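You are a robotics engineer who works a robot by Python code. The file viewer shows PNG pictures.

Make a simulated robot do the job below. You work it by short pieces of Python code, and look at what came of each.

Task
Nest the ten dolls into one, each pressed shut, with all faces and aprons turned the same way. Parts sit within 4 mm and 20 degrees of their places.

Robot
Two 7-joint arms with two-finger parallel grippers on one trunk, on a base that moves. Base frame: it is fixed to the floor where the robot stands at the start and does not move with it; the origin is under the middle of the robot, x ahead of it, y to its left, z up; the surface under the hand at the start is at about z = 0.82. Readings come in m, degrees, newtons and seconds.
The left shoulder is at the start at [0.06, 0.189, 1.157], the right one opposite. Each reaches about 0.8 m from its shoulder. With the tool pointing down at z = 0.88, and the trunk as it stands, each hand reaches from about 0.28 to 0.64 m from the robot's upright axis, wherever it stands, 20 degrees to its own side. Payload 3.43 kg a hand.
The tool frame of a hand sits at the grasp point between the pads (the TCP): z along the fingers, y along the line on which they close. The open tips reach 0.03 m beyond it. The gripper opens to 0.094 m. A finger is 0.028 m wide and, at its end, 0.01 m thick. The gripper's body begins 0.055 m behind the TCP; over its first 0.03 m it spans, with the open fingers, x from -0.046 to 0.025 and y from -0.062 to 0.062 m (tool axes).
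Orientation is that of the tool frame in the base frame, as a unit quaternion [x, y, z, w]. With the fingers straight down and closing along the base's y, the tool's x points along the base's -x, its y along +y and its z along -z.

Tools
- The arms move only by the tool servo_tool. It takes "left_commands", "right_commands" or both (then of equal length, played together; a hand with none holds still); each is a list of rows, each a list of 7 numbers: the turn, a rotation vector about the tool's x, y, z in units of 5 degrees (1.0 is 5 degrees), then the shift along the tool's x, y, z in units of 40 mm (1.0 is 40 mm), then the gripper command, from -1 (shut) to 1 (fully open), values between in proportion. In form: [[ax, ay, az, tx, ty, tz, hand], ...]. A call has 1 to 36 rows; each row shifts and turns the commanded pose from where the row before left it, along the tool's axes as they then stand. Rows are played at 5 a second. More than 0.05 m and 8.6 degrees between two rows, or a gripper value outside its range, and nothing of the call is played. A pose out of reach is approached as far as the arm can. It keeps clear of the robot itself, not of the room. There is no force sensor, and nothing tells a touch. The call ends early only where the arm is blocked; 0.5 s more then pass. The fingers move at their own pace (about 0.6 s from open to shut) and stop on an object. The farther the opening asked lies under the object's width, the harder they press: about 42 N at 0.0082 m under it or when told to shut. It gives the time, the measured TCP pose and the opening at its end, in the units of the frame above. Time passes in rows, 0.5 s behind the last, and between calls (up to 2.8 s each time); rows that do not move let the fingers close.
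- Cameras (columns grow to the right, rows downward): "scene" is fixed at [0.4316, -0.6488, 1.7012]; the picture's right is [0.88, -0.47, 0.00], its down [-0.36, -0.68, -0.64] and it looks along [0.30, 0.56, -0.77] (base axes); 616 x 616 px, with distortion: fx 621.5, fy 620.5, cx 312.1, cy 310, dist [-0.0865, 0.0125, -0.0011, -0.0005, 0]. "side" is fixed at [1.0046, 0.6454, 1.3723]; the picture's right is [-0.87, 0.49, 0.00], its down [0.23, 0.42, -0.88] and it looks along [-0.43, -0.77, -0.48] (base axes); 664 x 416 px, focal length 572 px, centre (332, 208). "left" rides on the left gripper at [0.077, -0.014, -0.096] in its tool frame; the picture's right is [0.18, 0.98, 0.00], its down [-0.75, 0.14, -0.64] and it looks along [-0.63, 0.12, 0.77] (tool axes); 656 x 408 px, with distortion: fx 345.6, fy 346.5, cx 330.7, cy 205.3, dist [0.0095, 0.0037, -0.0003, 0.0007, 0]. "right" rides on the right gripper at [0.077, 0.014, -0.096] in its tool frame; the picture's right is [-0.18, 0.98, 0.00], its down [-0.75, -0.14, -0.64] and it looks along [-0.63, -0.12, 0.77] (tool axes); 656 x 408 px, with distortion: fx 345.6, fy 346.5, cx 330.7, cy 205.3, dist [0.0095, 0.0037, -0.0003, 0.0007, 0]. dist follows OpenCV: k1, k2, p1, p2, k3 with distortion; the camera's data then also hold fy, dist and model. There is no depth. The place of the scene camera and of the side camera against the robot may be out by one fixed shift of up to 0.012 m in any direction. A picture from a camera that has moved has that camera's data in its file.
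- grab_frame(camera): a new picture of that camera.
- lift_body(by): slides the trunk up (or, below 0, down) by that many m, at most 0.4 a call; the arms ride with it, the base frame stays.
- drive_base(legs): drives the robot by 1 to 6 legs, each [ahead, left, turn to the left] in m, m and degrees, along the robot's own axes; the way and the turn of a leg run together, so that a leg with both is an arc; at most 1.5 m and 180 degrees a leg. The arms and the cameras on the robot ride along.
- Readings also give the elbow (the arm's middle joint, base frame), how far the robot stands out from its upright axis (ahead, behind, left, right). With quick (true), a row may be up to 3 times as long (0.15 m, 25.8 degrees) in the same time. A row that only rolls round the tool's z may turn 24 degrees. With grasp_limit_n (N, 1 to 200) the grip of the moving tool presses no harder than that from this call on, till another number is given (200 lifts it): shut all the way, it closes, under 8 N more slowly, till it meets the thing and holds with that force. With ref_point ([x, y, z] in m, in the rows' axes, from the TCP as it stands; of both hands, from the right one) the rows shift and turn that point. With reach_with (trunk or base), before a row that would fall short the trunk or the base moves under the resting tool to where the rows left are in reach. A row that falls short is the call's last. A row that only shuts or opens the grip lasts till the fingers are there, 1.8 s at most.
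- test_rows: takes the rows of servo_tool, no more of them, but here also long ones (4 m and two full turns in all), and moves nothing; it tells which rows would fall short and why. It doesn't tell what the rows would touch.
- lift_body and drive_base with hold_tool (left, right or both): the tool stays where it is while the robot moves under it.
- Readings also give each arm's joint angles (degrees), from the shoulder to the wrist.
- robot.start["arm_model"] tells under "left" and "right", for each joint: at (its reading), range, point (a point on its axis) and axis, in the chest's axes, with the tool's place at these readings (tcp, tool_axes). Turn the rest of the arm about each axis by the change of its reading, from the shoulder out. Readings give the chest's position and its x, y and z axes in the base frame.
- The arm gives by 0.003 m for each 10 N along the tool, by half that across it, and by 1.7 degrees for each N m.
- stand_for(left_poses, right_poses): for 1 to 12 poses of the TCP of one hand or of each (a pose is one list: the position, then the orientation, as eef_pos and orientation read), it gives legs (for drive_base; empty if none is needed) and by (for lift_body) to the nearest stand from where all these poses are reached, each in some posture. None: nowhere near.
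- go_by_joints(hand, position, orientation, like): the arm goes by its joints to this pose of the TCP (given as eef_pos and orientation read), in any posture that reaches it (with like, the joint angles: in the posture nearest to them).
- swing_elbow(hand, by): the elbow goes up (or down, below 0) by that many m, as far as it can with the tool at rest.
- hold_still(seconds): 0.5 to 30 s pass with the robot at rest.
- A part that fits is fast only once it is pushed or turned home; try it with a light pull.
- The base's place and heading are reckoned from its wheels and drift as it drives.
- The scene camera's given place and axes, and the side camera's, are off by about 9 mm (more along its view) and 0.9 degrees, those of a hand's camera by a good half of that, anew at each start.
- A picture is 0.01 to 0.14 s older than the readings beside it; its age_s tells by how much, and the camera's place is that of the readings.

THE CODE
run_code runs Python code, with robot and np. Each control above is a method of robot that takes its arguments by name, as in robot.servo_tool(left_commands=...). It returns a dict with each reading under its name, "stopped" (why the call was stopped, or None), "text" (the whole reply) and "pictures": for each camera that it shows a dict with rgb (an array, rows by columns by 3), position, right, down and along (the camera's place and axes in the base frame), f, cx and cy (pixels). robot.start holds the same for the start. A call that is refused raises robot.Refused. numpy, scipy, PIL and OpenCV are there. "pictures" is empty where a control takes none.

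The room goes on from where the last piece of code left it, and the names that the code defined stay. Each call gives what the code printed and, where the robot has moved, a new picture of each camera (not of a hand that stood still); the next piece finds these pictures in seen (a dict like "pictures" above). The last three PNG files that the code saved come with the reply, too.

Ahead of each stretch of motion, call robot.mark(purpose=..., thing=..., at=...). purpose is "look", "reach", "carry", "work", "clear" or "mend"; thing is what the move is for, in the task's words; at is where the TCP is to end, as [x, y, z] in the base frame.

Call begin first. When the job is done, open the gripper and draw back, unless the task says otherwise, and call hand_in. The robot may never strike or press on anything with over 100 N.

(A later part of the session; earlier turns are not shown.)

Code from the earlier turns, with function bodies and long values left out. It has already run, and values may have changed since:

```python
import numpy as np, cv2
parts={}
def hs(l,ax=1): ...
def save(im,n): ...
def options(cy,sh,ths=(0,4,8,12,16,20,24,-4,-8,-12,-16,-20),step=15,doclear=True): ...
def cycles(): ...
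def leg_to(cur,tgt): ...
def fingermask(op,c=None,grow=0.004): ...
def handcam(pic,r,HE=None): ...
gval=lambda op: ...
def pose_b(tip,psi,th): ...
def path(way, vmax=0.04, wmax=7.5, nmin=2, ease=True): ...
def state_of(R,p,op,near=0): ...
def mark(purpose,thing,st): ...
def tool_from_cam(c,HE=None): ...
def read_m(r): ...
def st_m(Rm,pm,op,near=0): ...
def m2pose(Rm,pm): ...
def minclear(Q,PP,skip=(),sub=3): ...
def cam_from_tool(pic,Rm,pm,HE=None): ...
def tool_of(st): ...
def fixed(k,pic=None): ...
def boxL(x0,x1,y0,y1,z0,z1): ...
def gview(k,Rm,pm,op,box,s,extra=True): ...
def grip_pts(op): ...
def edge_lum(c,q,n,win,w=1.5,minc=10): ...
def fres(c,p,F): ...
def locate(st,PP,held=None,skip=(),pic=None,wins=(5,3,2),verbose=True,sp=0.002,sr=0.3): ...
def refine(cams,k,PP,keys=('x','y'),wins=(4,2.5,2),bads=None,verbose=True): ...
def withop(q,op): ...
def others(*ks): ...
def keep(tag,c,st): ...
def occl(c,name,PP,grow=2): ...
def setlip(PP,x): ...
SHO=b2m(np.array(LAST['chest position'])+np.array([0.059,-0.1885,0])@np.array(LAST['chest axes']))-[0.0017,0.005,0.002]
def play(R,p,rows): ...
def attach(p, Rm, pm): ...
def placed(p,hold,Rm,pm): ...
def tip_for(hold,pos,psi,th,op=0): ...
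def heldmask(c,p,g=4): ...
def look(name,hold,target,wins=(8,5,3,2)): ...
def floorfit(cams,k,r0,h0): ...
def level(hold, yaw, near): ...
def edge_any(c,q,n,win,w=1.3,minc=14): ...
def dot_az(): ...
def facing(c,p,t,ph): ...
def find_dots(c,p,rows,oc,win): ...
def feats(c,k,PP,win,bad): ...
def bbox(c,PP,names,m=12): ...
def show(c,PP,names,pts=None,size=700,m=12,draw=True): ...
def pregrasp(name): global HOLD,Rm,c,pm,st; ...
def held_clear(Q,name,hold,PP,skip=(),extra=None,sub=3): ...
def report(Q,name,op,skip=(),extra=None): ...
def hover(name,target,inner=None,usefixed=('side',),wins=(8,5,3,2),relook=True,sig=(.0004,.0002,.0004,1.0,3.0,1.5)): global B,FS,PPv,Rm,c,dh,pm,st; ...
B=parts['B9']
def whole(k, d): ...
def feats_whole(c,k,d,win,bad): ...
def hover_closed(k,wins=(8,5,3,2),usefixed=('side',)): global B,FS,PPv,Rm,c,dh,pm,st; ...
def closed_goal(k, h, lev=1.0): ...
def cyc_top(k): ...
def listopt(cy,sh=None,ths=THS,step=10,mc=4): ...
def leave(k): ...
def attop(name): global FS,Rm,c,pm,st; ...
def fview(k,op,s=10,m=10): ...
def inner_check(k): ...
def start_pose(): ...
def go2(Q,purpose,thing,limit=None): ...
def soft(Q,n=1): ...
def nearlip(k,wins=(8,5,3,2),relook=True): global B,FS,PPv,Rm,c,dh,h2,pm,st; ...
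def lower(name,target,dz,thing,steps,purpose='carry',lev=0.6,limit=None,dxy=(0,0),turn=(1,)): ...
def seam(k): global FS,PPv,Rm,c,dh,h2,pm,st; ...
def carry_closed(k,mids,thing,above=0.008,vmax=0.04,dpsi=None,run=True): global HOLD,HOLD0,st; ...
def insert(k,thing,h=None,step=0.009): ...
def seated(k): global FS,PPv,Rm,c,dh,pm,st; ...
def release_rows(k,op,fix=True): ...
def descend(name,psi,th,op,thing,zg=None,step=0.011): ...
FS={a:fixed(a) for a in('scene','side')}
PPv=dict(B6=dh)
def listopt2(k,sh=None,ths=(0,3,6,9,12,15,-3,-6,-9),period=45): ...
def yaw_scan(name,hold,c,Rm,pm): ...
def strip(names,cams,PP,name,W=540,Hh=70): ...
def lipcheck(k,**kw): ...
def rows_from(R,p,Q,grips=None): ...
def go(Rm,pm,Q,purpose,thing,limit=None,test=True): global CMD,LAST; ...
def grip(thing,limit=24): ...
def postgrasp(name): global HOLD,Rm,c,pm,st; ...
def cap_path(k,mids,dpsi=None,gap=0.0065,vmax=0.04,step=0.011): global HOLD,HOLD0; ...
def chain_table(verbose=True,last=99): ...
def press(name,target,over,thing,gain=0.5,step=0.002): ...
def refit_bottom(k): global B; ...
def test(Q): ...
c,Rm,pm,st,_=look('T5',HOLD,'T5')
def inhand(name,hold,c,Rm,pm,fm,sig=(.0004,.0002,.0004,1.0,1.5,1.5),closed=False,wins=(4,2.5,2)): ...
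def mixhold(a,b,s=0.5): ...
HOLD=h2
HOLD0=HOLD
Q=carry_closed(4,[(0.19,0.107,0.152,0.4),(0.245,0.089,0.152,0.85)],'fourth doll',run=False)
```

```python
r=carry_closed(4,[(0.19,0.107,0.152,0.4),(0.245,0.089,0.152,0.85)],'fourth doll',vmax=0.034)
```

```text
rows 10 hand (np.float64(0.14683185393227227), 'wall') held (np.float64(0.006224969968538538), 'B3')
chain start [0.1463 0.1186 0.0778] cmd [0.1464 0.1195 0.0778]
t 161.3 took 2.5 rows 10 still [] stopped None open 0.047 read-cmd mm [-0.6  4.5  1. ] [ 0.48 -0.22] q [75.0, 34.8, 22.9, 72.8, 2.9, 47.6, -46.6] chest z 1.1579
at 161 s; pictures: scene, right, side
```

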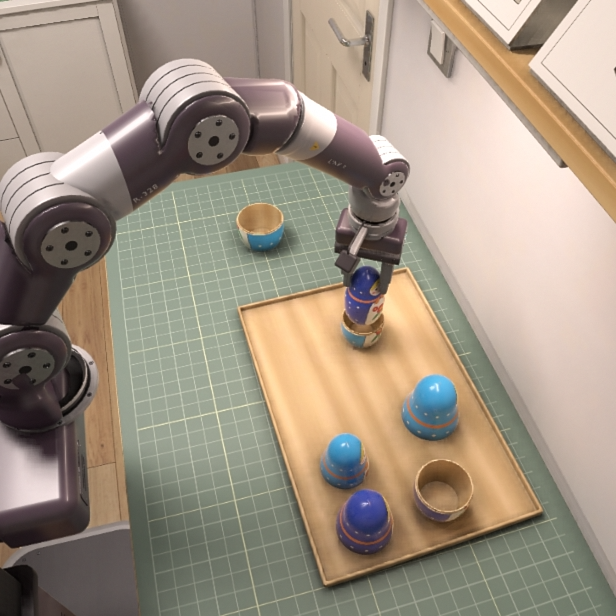

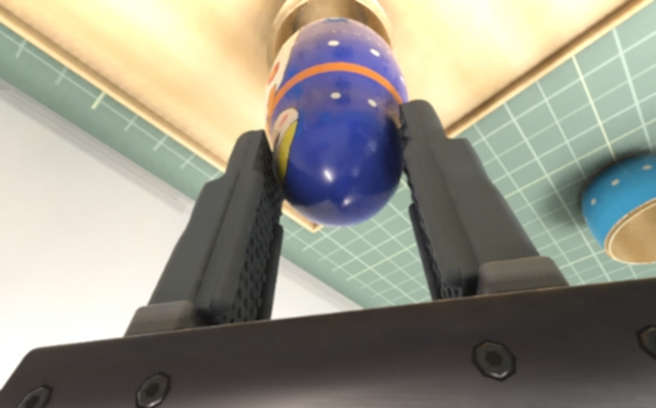

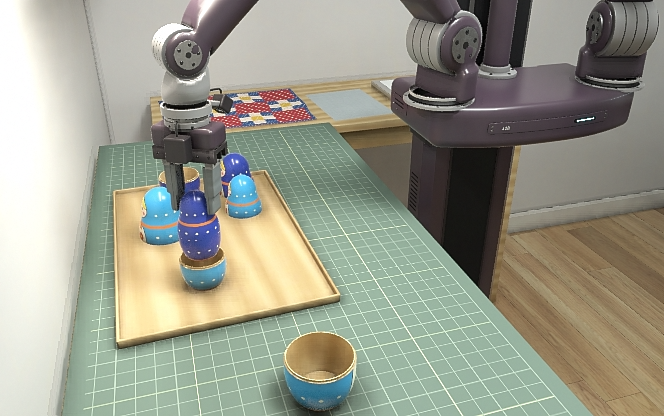

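```python
h2=hover_closed(4,usefixed=('side','scene'))
strip(['B4','B3'],[FS['scene'],FS['side']],{a:PPv[a] for a in ('B4','B3')},'b.png',720,110)
```

```text
grid 219 {'B1': (87, 0.83)} 
 tip [   0.268     0.0827    0.1388 -120.3739    2.8396    0.047 ] off cmd mm [ 0.41  1.02 -0.77] roll 0.27
T4 in hand: n 377 res 0.05 shift mm [-0.    0.04  0.17] turn deg [-0.36  1.04  0.07] inset px 0.76
B3 n 37 res 0.15 {'x': 0.17, 'y': 0.43}
 held - target mm -1.13 0.17 base above table 56.63 tilt [-1.   0.8] yaws -54.9 -55
at 161 s; pictures: a.png, b.png
```

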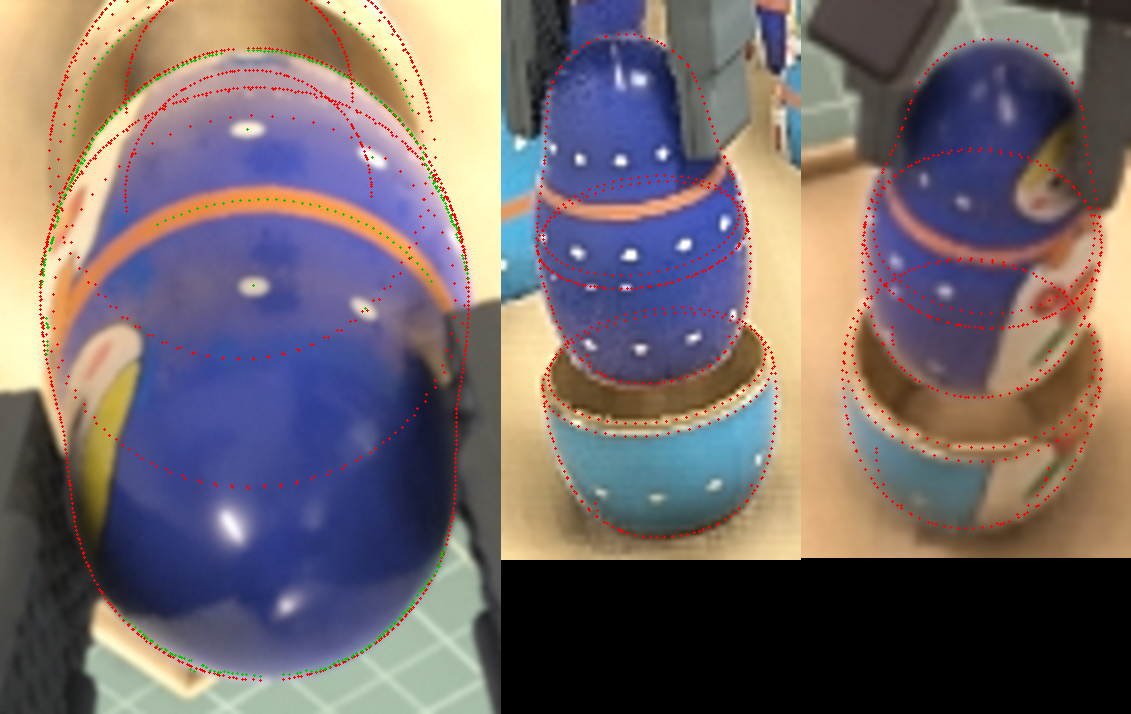

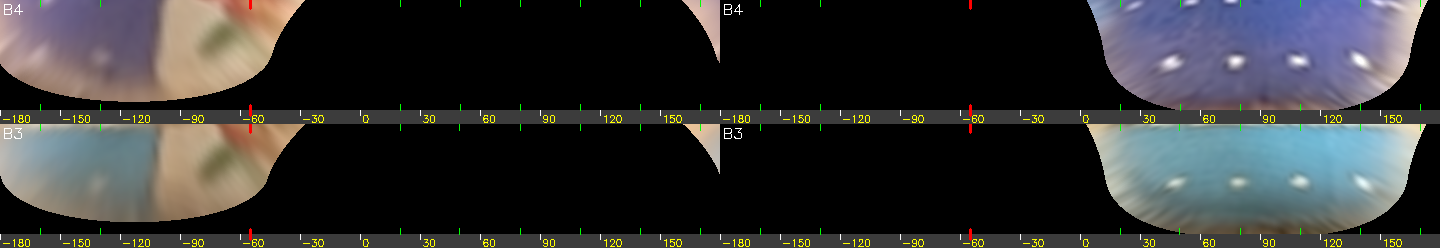

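```python
HOLD=mixhold(HOLD0,h2,0.6); parts['B3'].update(x=B['x'],y=B['y'])
r=insert(4,'fourth doll',h=0.0042)
```

```text
goal [   0.2682    0.0822    0.0863 -120.5159    3.3705    0.    ] drop mm 52.5 xy mm [ 0.15 -0.55]
hand (np.float64(0.02961669015112533), 'B3')
seen - chain mm [ 0.01  1.22 -0.04]
t 163.0 took 1.7 rows 8 still [] stopped None open 0.047 read-cmd mm [-0.8  2.7  2.7] [ 0.45 -0.08] q [75.2, 39.2, 25.7, 72.0, 3.5, 40.5, -47.5] chest z 1.1579
at 163 s; pictures: scene, right, side
```

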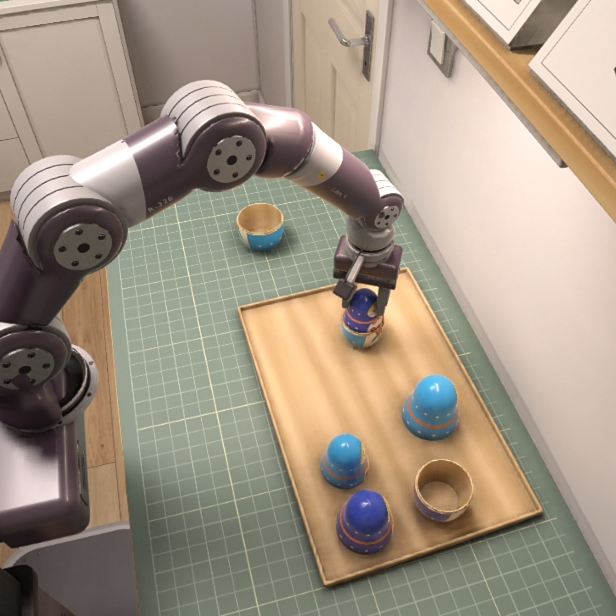

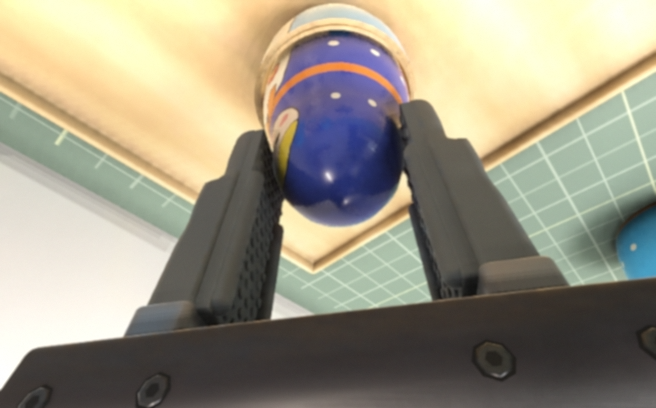

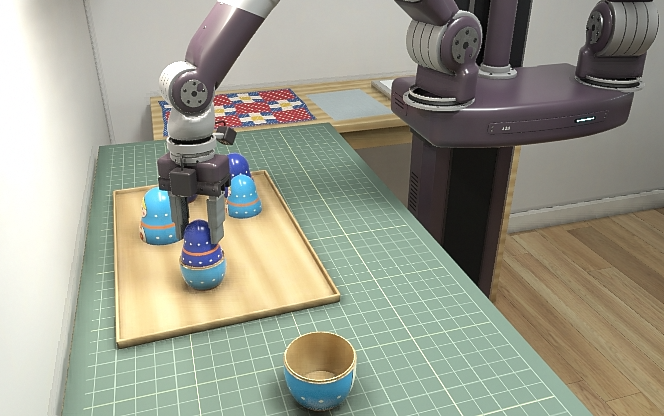

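```python
seated(4); refit_bottom(4); listopt2(3)
for dz in (0.06,0.12):
    print('trunk +',dz); sh=SHO+[0,0,dz]
    listopt2(3,sh=sh)
print(SHO)
```

```text
grid 151 {} 
 tip [   0.2679    0.0817    0.0869 -120.3287    3.3835    0.047 ] off cmd mm [-0.31 -0.44  0.64] roll -0.08
 held - target mm -0.2 -0.48 base above table 4.84 tilt [-0.4 -0.1] yaws -54.8 -55
B3 seen off mm [-0.76 -0.91] [12, 159] held - seen 0.55 0.43
T3 [0, -39, -38]
   6.2 -3 [-158, 130, 168] 17/T2 118/wal 102/wal
   51.2 -3 [-112, 176, -145] 29/T2 100/wal 85/wal
   -173.8 3 [21, -49, -11] 17/T2 153/wal 138/wal
   -128.8 3 [67, -3, 34] 29/T2 154/wal 139/wal
trunk + 0.06
T3 [0, -39, -38]
   6.2 0 [-159, 131, 169] 17/T2 113/wal 97/wal
   51.2 0 [-114, 176, -145] 29/T2 94/wal 79/wal
   96.2 0 [-69, -138, -100] 247/wal 118/wal 60/T2
   141.2 0 [-24, -93, -55] 22/T2 145/wal 50/T2
   -173.8 0 [20, -48, -10] 17/T2 149/wal 134/wal
   -128.8 0 [65, -3, 34] 29/T2 150/wal 135/wal
   -83.8 0 [110, 41, 79] 247/wal 143/wal 60/T2
   -38.8 0 [155, 86, 124] 22/T2 145/wal 50/T2
trunk + 0.12
T3 [0, -39, -38]
   6.2 0 [-159, 131, 169] 17/T2 113/wal 97/wal
   51.2 0 [-114, 176, -145] 29/T2 94/wal 79/wal
   96.2 0 [-69, -138, -100] 247/wal 118/wal 60/T2
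   141.2 0 [-24, -93, -55] 22/T2 145/wal 50/T2
   -173.8 0 [20, -48, -10] 17/T2 149/wal 134/wal
   -128.8 0 [65, -3, 34] 29/T2 150/wal 135/wal
   -83.8 0 [110, 41, 79] 247/wal 143/wal 60/T2
   -38.8 0 [155, 86, 124] 22/T2 145/wal 50/T2
[-0.1959 -0.0534  0.3372]
at 163 s; pictures: a.png
```

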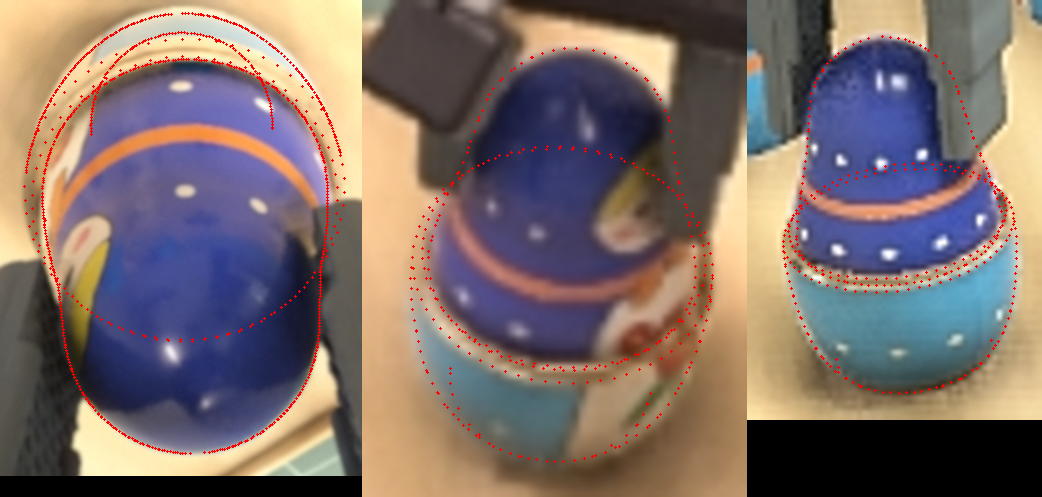

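```python
parts['B3'].update(x=parts['B3']['x']+0.3*(B['x']-parts['B3']['x']),y=parts['B3']['y']+0.3*(B['y']-parts['B3']['y']))
rows,a=release_rows(4,0.060,fix=False)
FLOOR=0.0046
leave(4)
p=parts['T3']; psi,th=-128.8,3; op=1.5*p['R']+0.012
h=np.array([p['x'],p['y'],p['z']+p['H']+0.014,psi,th,op])
way=[a,a+[0,0,.040,0,0,0],[0.235,0.005,0.134,-123,3,op],[0.178,-0.122,0.116,-128,3,op],h]
Q=np.vstack([rows,soft(path(way))]); print(len(Q),Q.round(3)); print(minclear(Q,parts,('T4',)), minclear(Q[3:],parts,('B3',)))
assert minclear(Q[3:],parts,('B3',))[0]>0.008
r=go(Rm,pm,Q,'reach','third doll top half')
```

```text
12 [[   0.268    0.082    0.087 -120.329    3.383    0.06 ]
 [   0.268    0.082    0.099 -120.329    3.383    0.06 ]
 [   0.268    0.082    0.125 -120.329    3.383    0.06 ]
 [   0.254    0.05     0.132 -121.411    3.172    0.063]
 [   0.24     0.016    0.134 -122.602    3.017    0.066]
 [   0.225   -0.018    0.133 -123.873    3.       0.066]
 [   0.21    -0.052    0.13  -125.217    3.       0.066]
 [   0.194   -0.085    0.125 -126.572    3.       0.066]
 [   0.18    -0.118    0.117 -127.862    3.       0.066]
 [   0.171   -0.138    0.104 -128.564    3.       0.066]
 [   0.169   -0.143    0.097 -128.729    3.       0.066]
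 [   0.168   -0.145    0.094 -128.8      3.       0.066]]
(np.float64(0.026541937116210956), 'T3') (np.float64(0.026541937116210956), 'T3')
t 166.4 took 3.4 rows 12 still [0] stopped None open 0.066 read-cmd mm [-0.9  3.8  2. ] [ 0.08 -0.1 ] q [106.3, 19.4, 36.4, 94.8, 5.7, 28.2, -72.2] chest z 1.1579
at 166 s; pictures: scene, right, side
```

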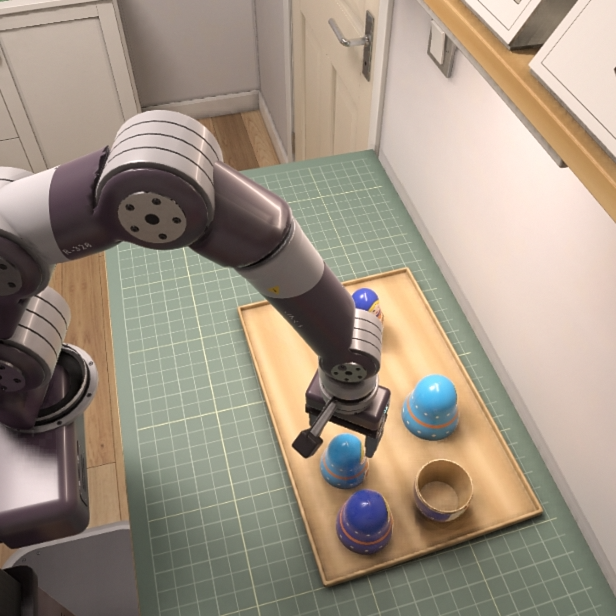

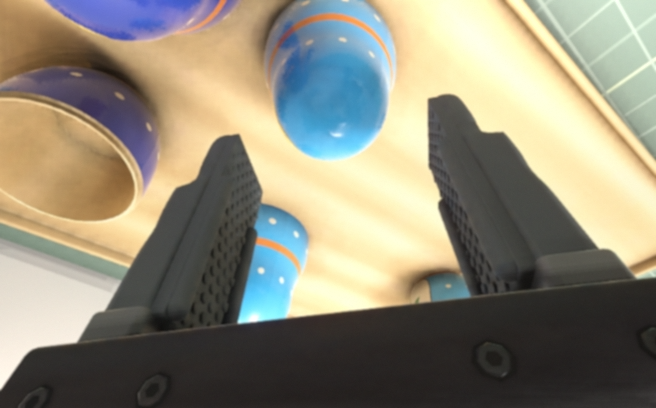

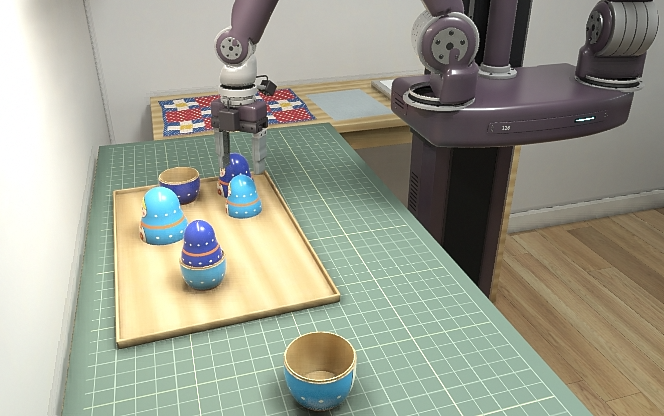

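```python
attop('T3')
strip(['T3'],[c,FS['side'],FS['scene']],parts,'b.png',540,120)
```

```text
grid 22 {'T1': (137, 0.18), 'T2': (149, 0.44), 'B2': (148, 0.33)} 
 tip [   0.1653   -0.1448    0.094  -128.9942    3.0843    0.066 ] off cmd mm [-2.76  0.63 -0.42] roll -0.02
T3 n 328 res 0.18 {'x': -0.43, 'y': 0.11}
yaw -16.175695277897926 dots 4 [-0.    0.    0.14]
at 166 s; pictures: a.png, b.png
```

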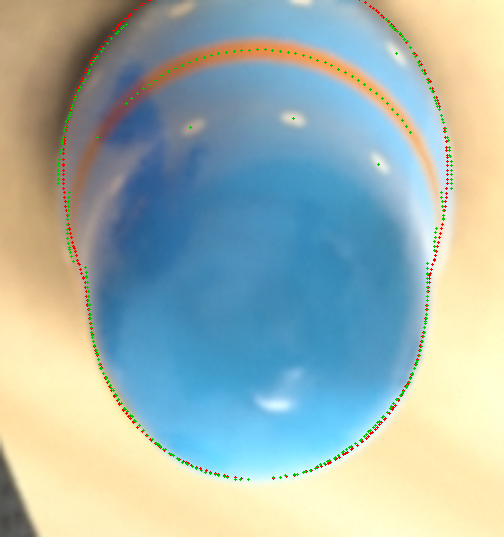

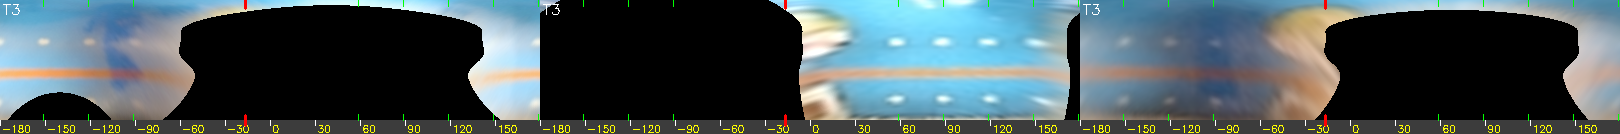

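```python
r=descend('T3',-128.7,3,op,'third doll top half')
```

```text
clear (np.float64(0.029709494767322188), 'T2')
seen - chain mm [-2.01  0.51 -0.18]
t 168.0 took 1.6 rows 7 still [] stopped None open 0.066 read-cmd mm [1.4 2.2 0.7] [ 0.49 -0.06] q [106.3, 26.2, 39.0, 91.1, 6.9, 22.7, -74.2] chest z 1.1579
at 168 s; pictures: scene, right, side
```

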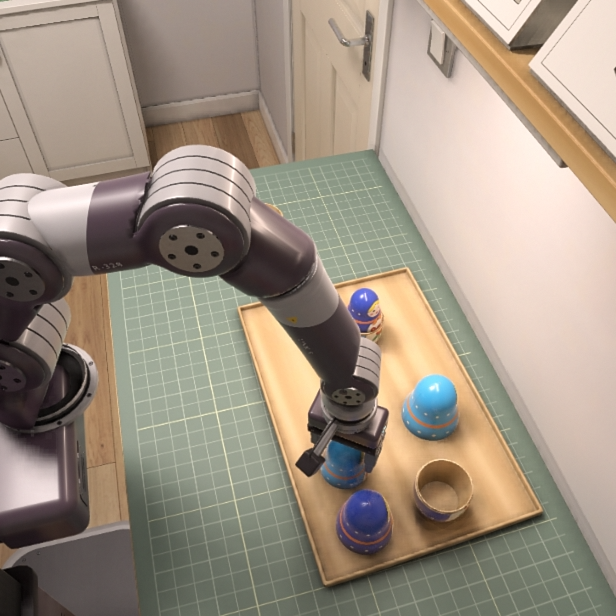

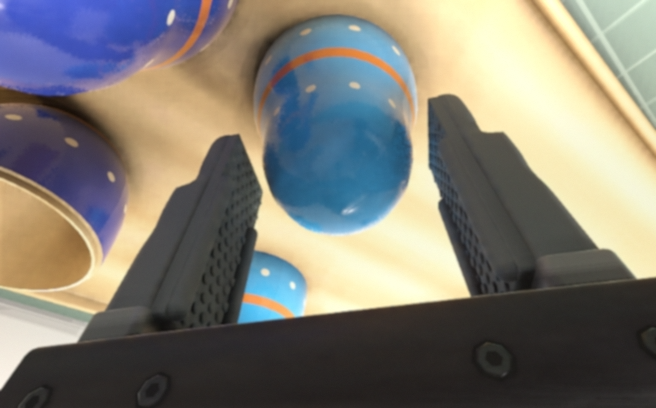

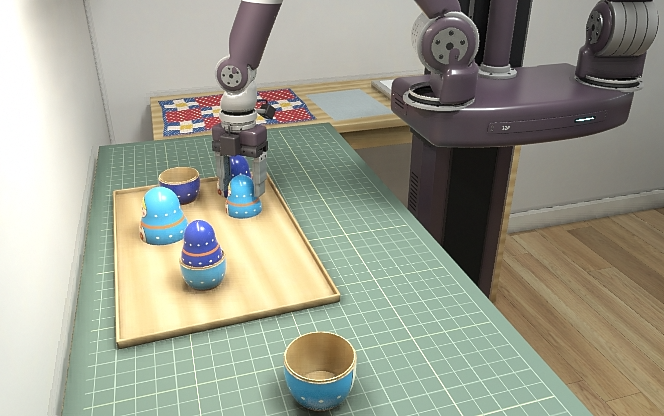

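```python
pregrasp('T3')
```

```text
grid 6 {'T1': (88, 0.15), 'T2': (200, 0.3), 'B2': (102, 0.25)} 
 tip [   0.1675   -0.1465    0.045  -128.0058    3.2183    0.066 ] off cmd mm [-0.17 -1.18 -1.34] roll -0.15
T3 n 494 res 0.43 {'x': -0.24, 'y': -1.33}
axis in tool mm [ 0.16 -0.04 29.99] tips at t 0.532
at 168 s; pictures: a.png
```

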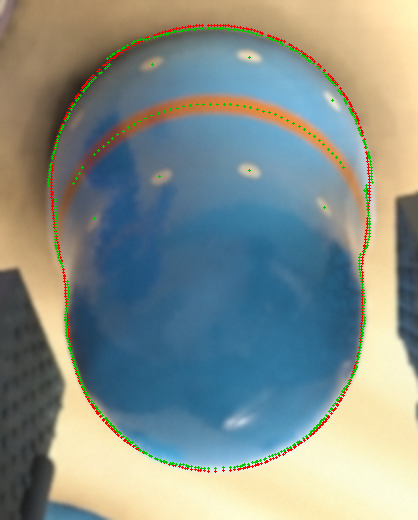

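```python
r=grip('third doll top half',28)
```

```text
t 169.0 took 1.0 rows 1 still [0] stopped None open 0.0533 read-cmd mm [1.2 2.5 0.9] [ 0.49 -0.17] q [106.2, 26.3, 38.9, 91.1, 6.8, 22.9, -74.0] chest z 1.1579
at 169 s; pictures: scene, right, side
```

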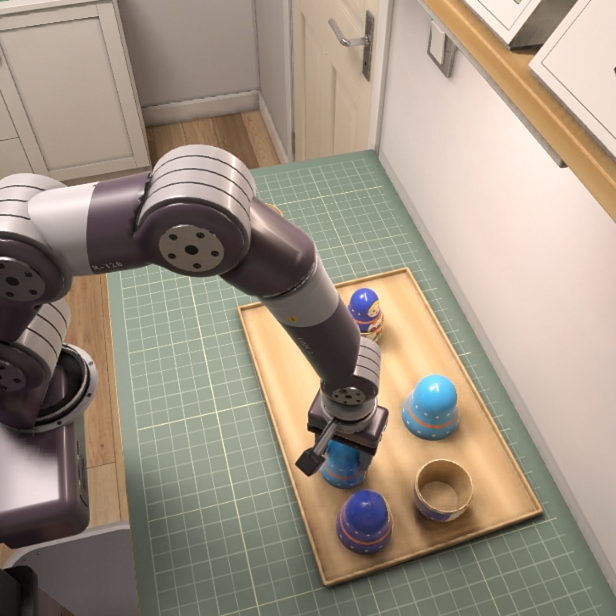

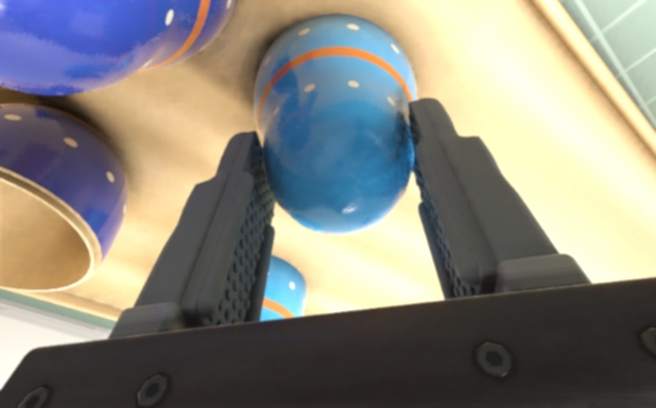

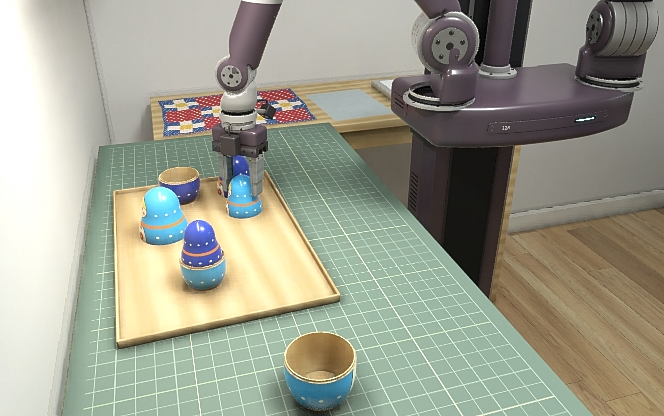

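```python
postgrasp('T3')
Q=cap_path(3,[(0.185,-0.095,0.125,0.25),(0.238,0.020,0.172,0.78)]); print(Q.round(3)); test(Q)
```

```text
grid 6 {'T1': (69, 0.17), 'T2': (199, 0.28), 'B2': (103, 0.23)} 
 tip [   0.1673   -0.1462    0.0451 -128.0105    3.2037    0.0533] off cmd mm [-0.41 -0.86 -1.22] roll -0.09
turn-in-grip candidates [(1, 134), (20, 0)]
T3 in hand: n 362 res 0.07 shift mm [0.33 0.13 0.17] turn deg [ 0.01 -0.36 -1.36] inset px 0.8
base over table mm -0.07 tilt [ 0.3 -0.2] yaw -14.8
rows 18 hand (np.float64(0.032988858519588125), 'T2') held (np.float64(0.019391960676360055), 'T2')
base over inner top, offset, psi left [(5, 114, -15), (13, 77, -9), (12, 38, -4), (8, 12, -1), (4, 0, 0), (-4, 0, 0), (-14, 0, 0), (-24, 0, 0), (-34, 0, 0), (-44, 0, 0), (-54, 0, 0), (-58, 0, 0), (-60, 0, 0)]
[[   0.167   -0.146    0.058 -128.011    3.204    0.   ]
 [   0.169   -0.14     0.083 -129.243    3.166    0.   ]
 [   0.178   -0.114    0.11  -134.318    3.042    0.   ]
 [   0.189   -0.084    0.132 -140.095    3.       0.   ]
 [   0.203   -0.053    0.15  -146.148    3.       0.   ]
 [   0.218   -0.021    0.164 -152.269    3.       0.   ]
 [   0.235    0.013    0.172 -158.219    3.       0.   ]
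 [   0.251    0.048    0.171 -163.528    3.       0.   ]
 [   0.263    0.071    0.167 -166.806    3.       0.   ]
 [   0.269    0.082    0.163 -168.193    3.       0.   ]
 [   0.269    0.082    0.153 -168.193    3.       0.   ]
 [   0.269    0.082    0.143 -168.193    3.       0.   ]
 [   0.269    0.082    0.133 -168.193    3.       0.   ]
 [   0.269    0.082    0.123 -168.193    3.       0.   ]
 [   0.269    0.082    0.113 -168.193    3.       0.   ]
 [   0.269    0.082    0.103 -168.193    3.       0.   ]
 [   0.269    0.082    0.099 -168.193    3.       0.   ]
 [   0.269    0.082    0.098 -168.193    3.       0.   ]]
every row is in reach
at 169 s; pictures: scene, side, a.png
```

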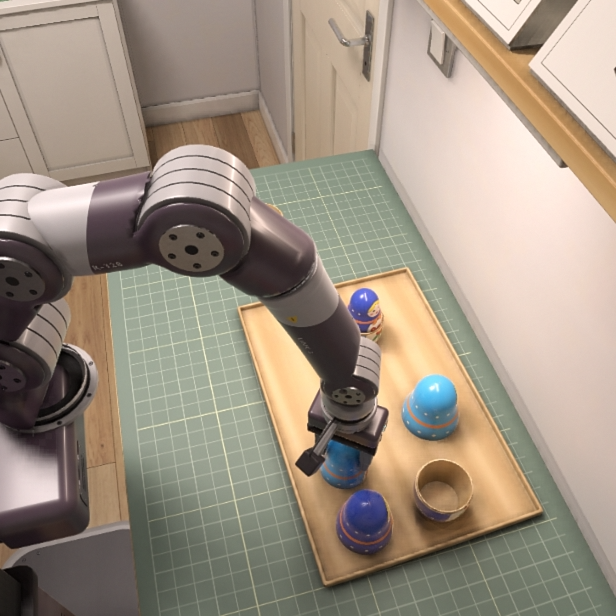

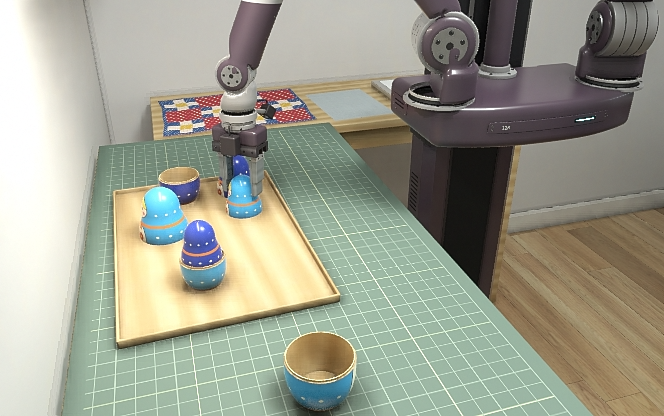

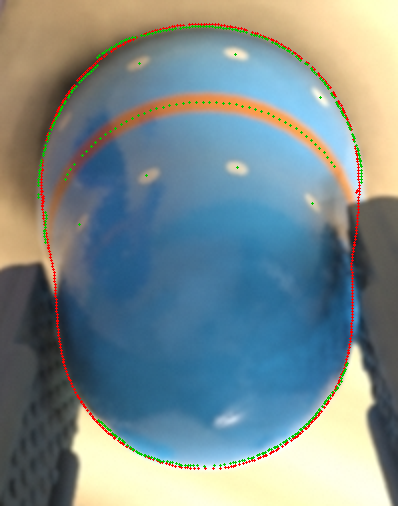

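```python
r=go2(Q,'carry','third doll top half')
```

```text
seen - chain mm [-1.59 -0.63 -1.16]
t 173.5 took 4.5 rows 18 still [] stopped None open 0.0533 read-cmd mm [3.2 4.2 2.2] [-0.36 -0.14] q [73.9, 38.8, 24.5, 71.9, -0.7, 41.8, 5.3] chest z 1.157
at 174 s; pictures: scene, right, side
```

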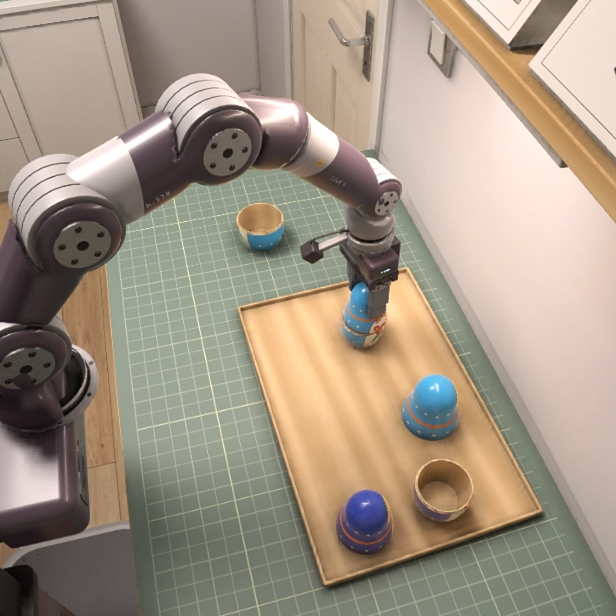

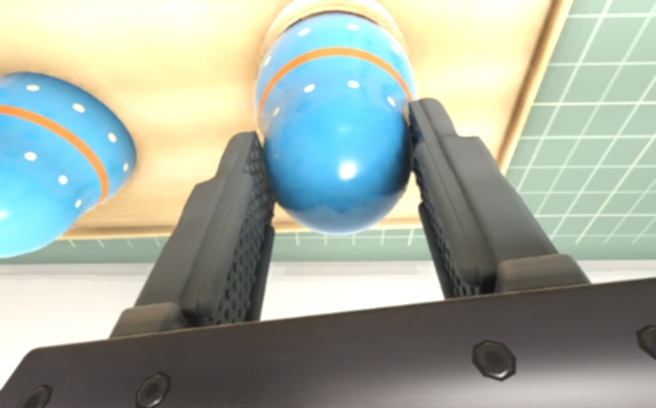

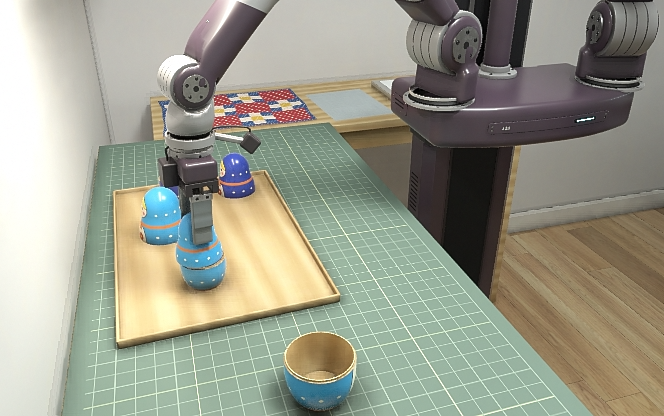

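```python
lipcheck(3)
```

```text
grid 105 {'T1': (323, 0.18)} 
 tip [   0.2717    0.0823    0.0984 -168.8139    2.8795    0.0533] off cmd mm [ 3.01 -0.01  0.51] roll -0.08
T3 in hand: n 370 res 0.09 shift mm [-0.14  0.13  0.41] turn deg [0.05 1.   0.02] inset px 0.57
B3 seen off mm [-1.14 -0.35] [95]
 held - target mm 2.38 -0.08 base above shoulder 6.62 tilt [-0.2  1. ] yaws -55.6 -55
turn-in-grip candidates [(0, 154), (15, -9), (-15, -10)]
at 174 s; pictures: a.png, b.png
```

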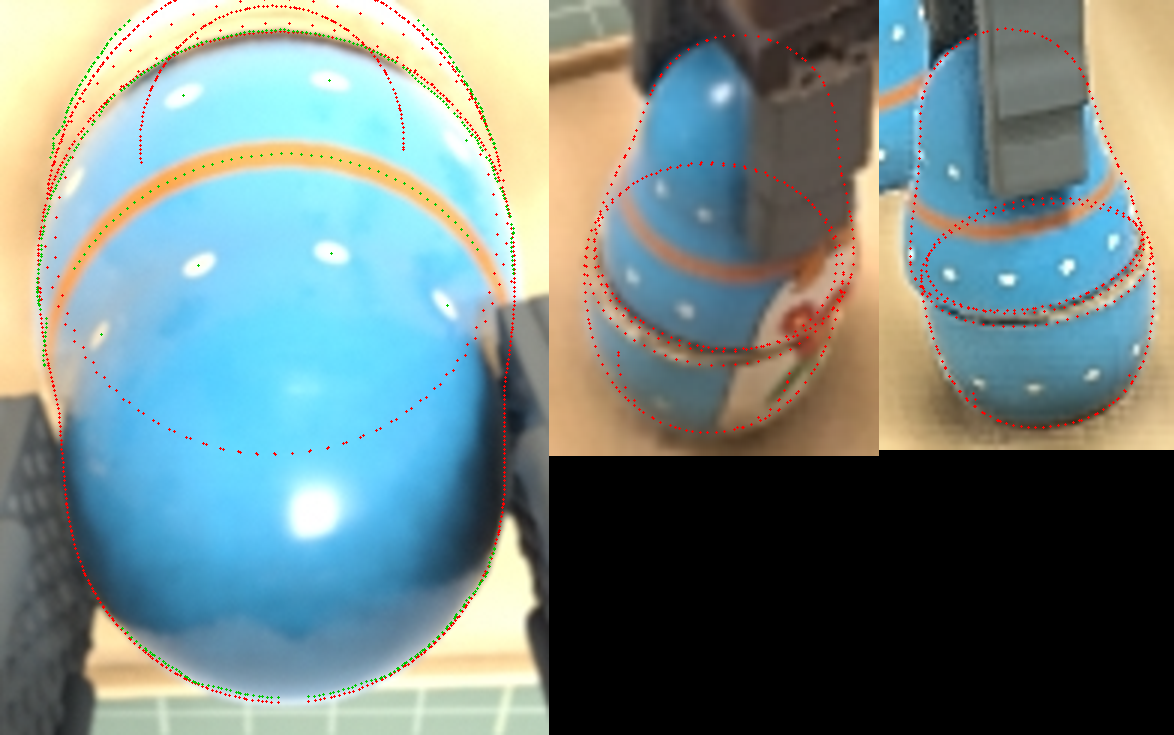

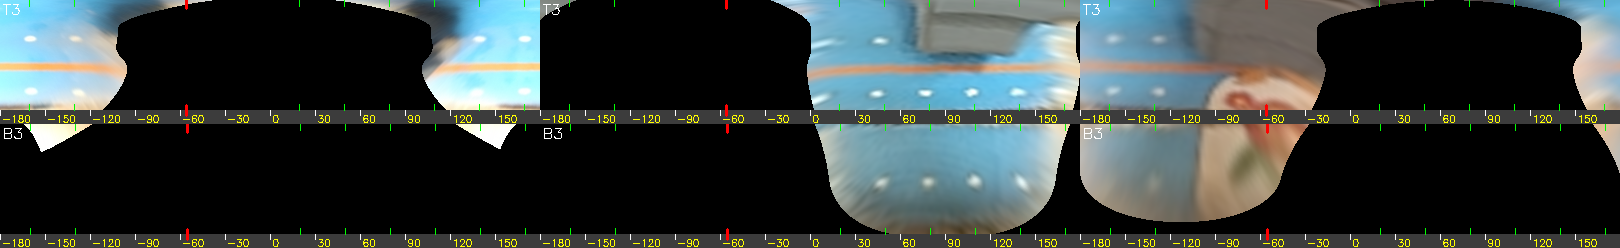

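```python
HOLD=mixhold(HOLD0,h2,0.5); parts['B3'].update(x=parts['B3']['x']-0.0004,y=parts['B3']['y']-0.0001)
r=lower('T3','B3',0.0050,'third doll top half',(.6,0))
```

```text
goal [   0.2685    0.0822    0.0966 -168.1826    3.1697    0.    ] move mm [-3.25 -0.11 -1.81]
seen - chain mm [-0.39  0.6   0.83]
t 174.3 took 0.8 rows 2 still [] stopped None open 0.0533 read-cmd mm [1.  4.1 0.3] [ 0.32 -0.31] q [73.8, 38.4, 25.0, 72.6, -0.7, 41.2, 4.9] chest z 1.157
at 174 s; pictures: scene, right, side
```

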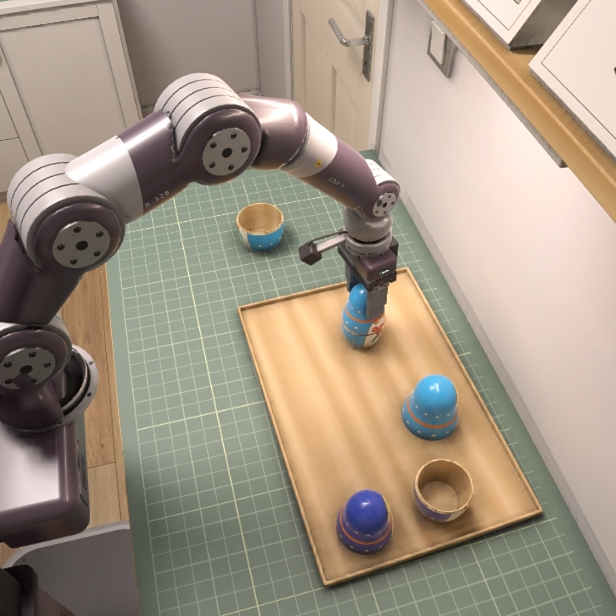

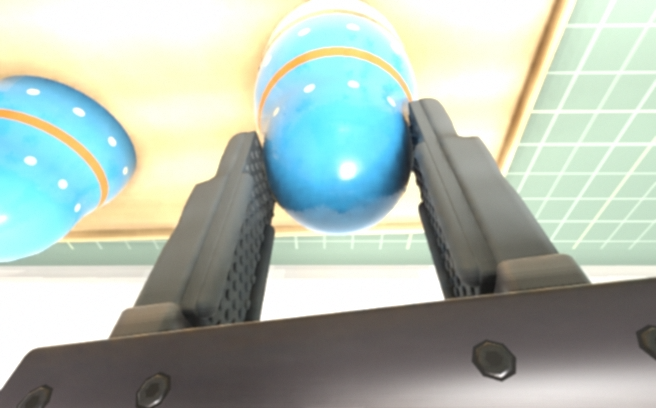

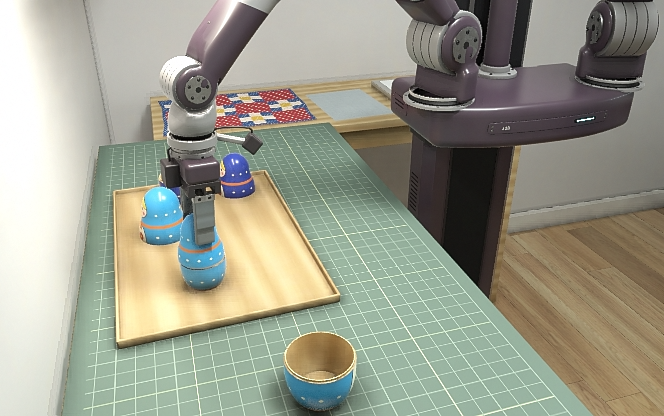

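```python
nearlip(3)
d=placed(parts['T3'],HOLD,Rm,pm); print([round((d[a]-parts['B3'][a])*1e3,2) for a in 'xyz'])
save(hs([show(FS[a],PPv,['T3','B3'],size=700,m=5,draw=False) for a in FS]),'b.png')
```

```text
grid 105 {'T1': (320, 0.16)} 
 tip [   0.2687    0.0821    0.0967 -168.2996    2.8       0.0533] off cmd mm [ 0.26 -0.12  0.14] roll -0.12
T3 in hand: n 365 res 0.06 shift mm [-0.2   0.11  0.35] turn deg [-0.08  0.35  0.11] inset px 0.95
B3 seen off mm [-1.02 -0.16] [92]
 held - target mm 0.23 -0.1 base above shoulder 5.01 tilt [-0.1  0.4] yaws -55.2 -55
[np.float64(0.01), np.float64(-0.26), np.float64(51.3)]
at 174 s; pictures: a.png, b.png
```

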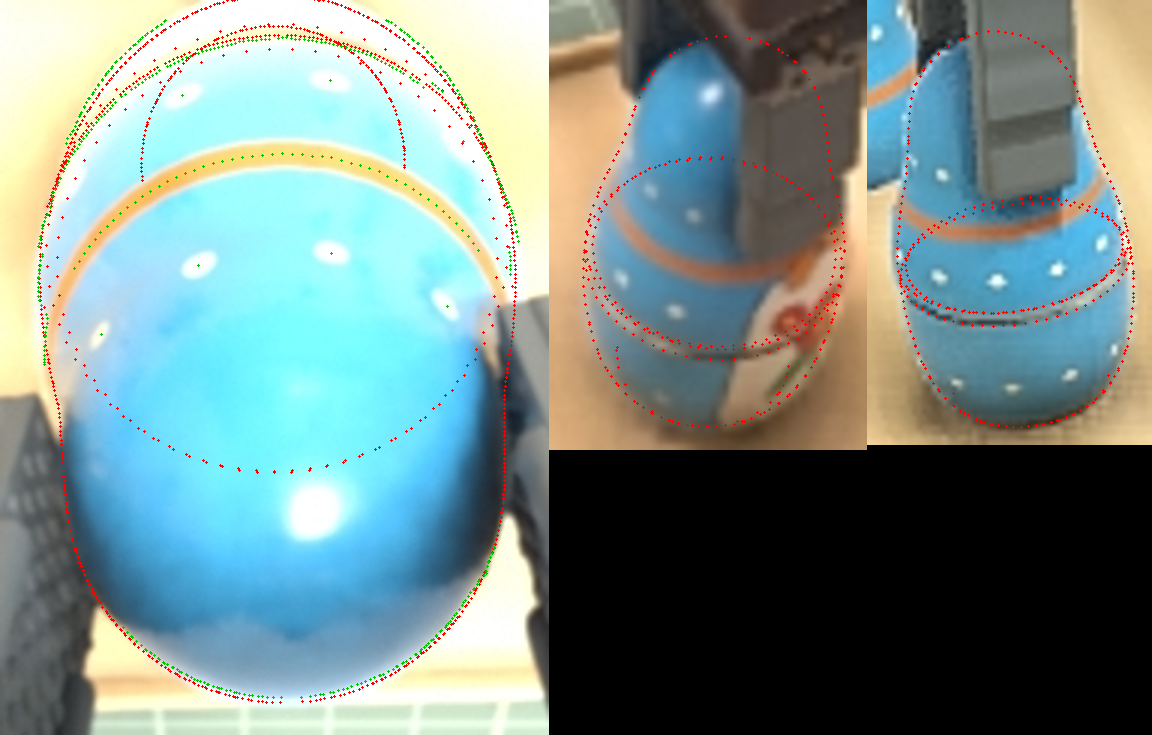

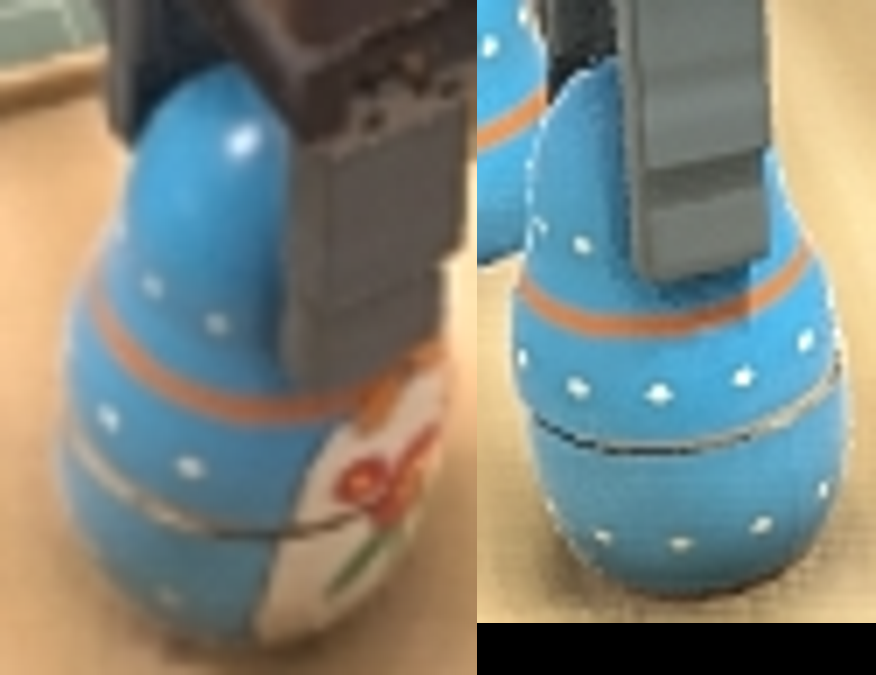

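```python
parts['B3'].update(x=parts['B3']['x']-0.0008,y=parts['B3']['y']-0.0001)
r=press('T3','B3',0.0038,'third doll',gain=0.9)
```

```text
goal [   0.268     0.0822    0.0877 -168.2996    2.8       0.    ] drop mm 8.9 xy mm [-0.72  0.07]
t 175.8 took 1.5 rows 6 still [] stopped None open 0.053 read-cmd mm [-0.9  3.2  6. ] [0.31 0.18] q [73.9, 38.9, 25.2, 72.4, -0.3, 40.4, 4.6] chest z 1.157
at 176 s; pictures: scene, right, side
```

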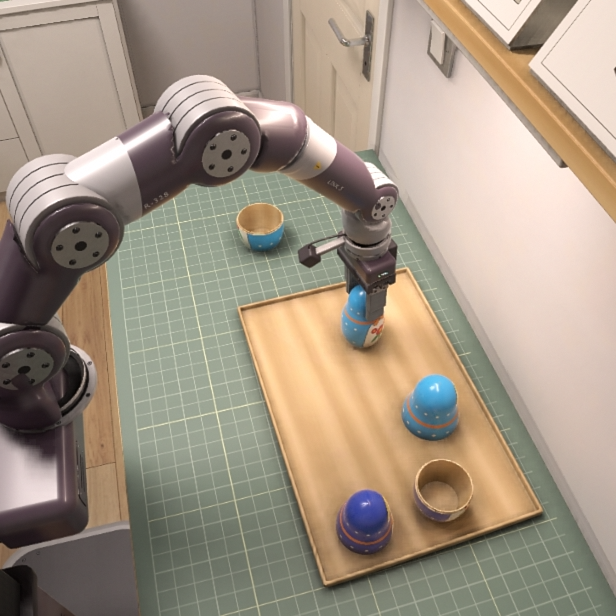

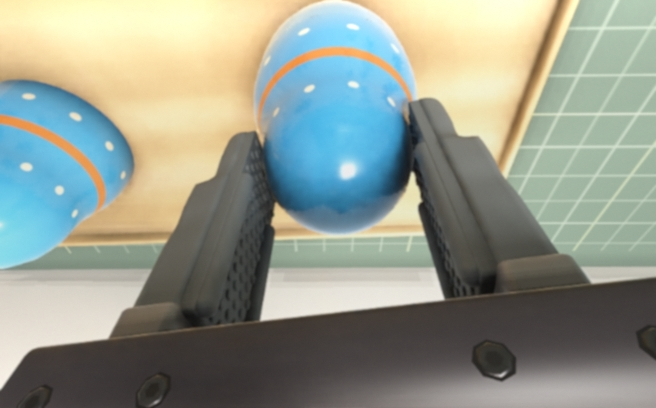

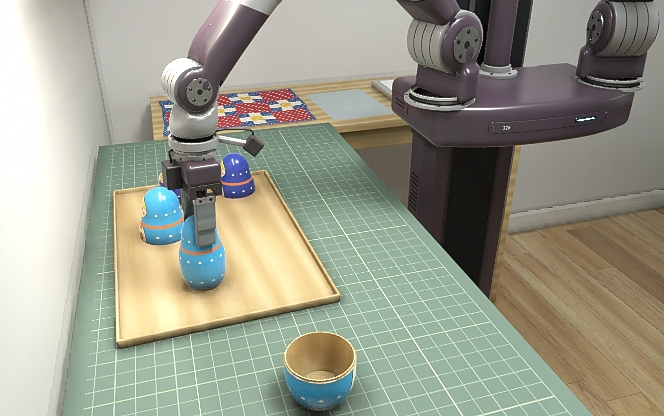

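```python
seam(3); HOLD0=HOLD
mids3=[(0.245,0.02,0.160,0.2),(0.228,-0.10,0.166,0.55),(0.258,-0.195,0.167,0.88)]
Q=carry_closed(3,mids3,'third doll',run=False); print(Q.round(3)); test(Q)
print(held_clear(Q[:-5],'T3',HOLD,parts,('B2',),'B3'))
```

```text
grid 101 {'T1': (325, 0.16)} 
 tip [   0.2678    0.0818    0.0933 -168.3343    3.0479    0.053 ] off cmd mm [-0.22 -0.34  2.54] roll 0.15
T3 in hand: n 439 res 0.05 shift mm [-0.14  0.08  0.29] turn deg [0.13 0.51 0.05] inset px 0.36
 arm gave mm 5.5 held - target mm -0.18 -0.26 base above shoulder 1.46 tilt [-0.1  0.8] yaws -55.2 -55
rows 15 hand (np.float64(0.13887400038558473), 'wall') held (np.float64(0.006261661377531681), 'B2')
[[   0.268    0.082    0.096 -168.334    3.048    0.   ]
 [   0.268    0.082    0.105 -168.334    3.048    0.   ]
 [   0.268    0.082    0.131 -168.334    3.048    0.   ]
 [   0.266    0.077    0.162 -168.316    3.048    0.   ]
 [   0.252    0.043    0.161 -168.188    3.048    0.   ]
 [   0.242    0.008    0.16  -168.061    3.048    0.   ]
 [   0.235   -0.028    0.162 -167.942    3.048    0.   ]
 [   0.23    -0.064    0.164 -167.824    3.048    0.   ]
 [   0.228   -0.101    0.166 -167.697    3.048    0.   ]
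 [   0.234   -0.137    0.167 -167.556    3.048    0.   ]
 [   0.247   -0.171    0.167 -167.415    3.048    0.   ]
 [   0.263   -0.204    0.166 -167.286    3.048    0.   ]
 [   0.277   -0.224    0.159 -167.212    3.048    0.   ]
 [   0.282   -0.23     0.156 -167.191    3.048    0.   ]
 [   0.284   -0.233    0.154 -167.183    3.048    0.   ]]
every row is in reach
(np.float64(0.03738432977738592), 'T1')
at 176 s; pictures: scene, side, a.png
```

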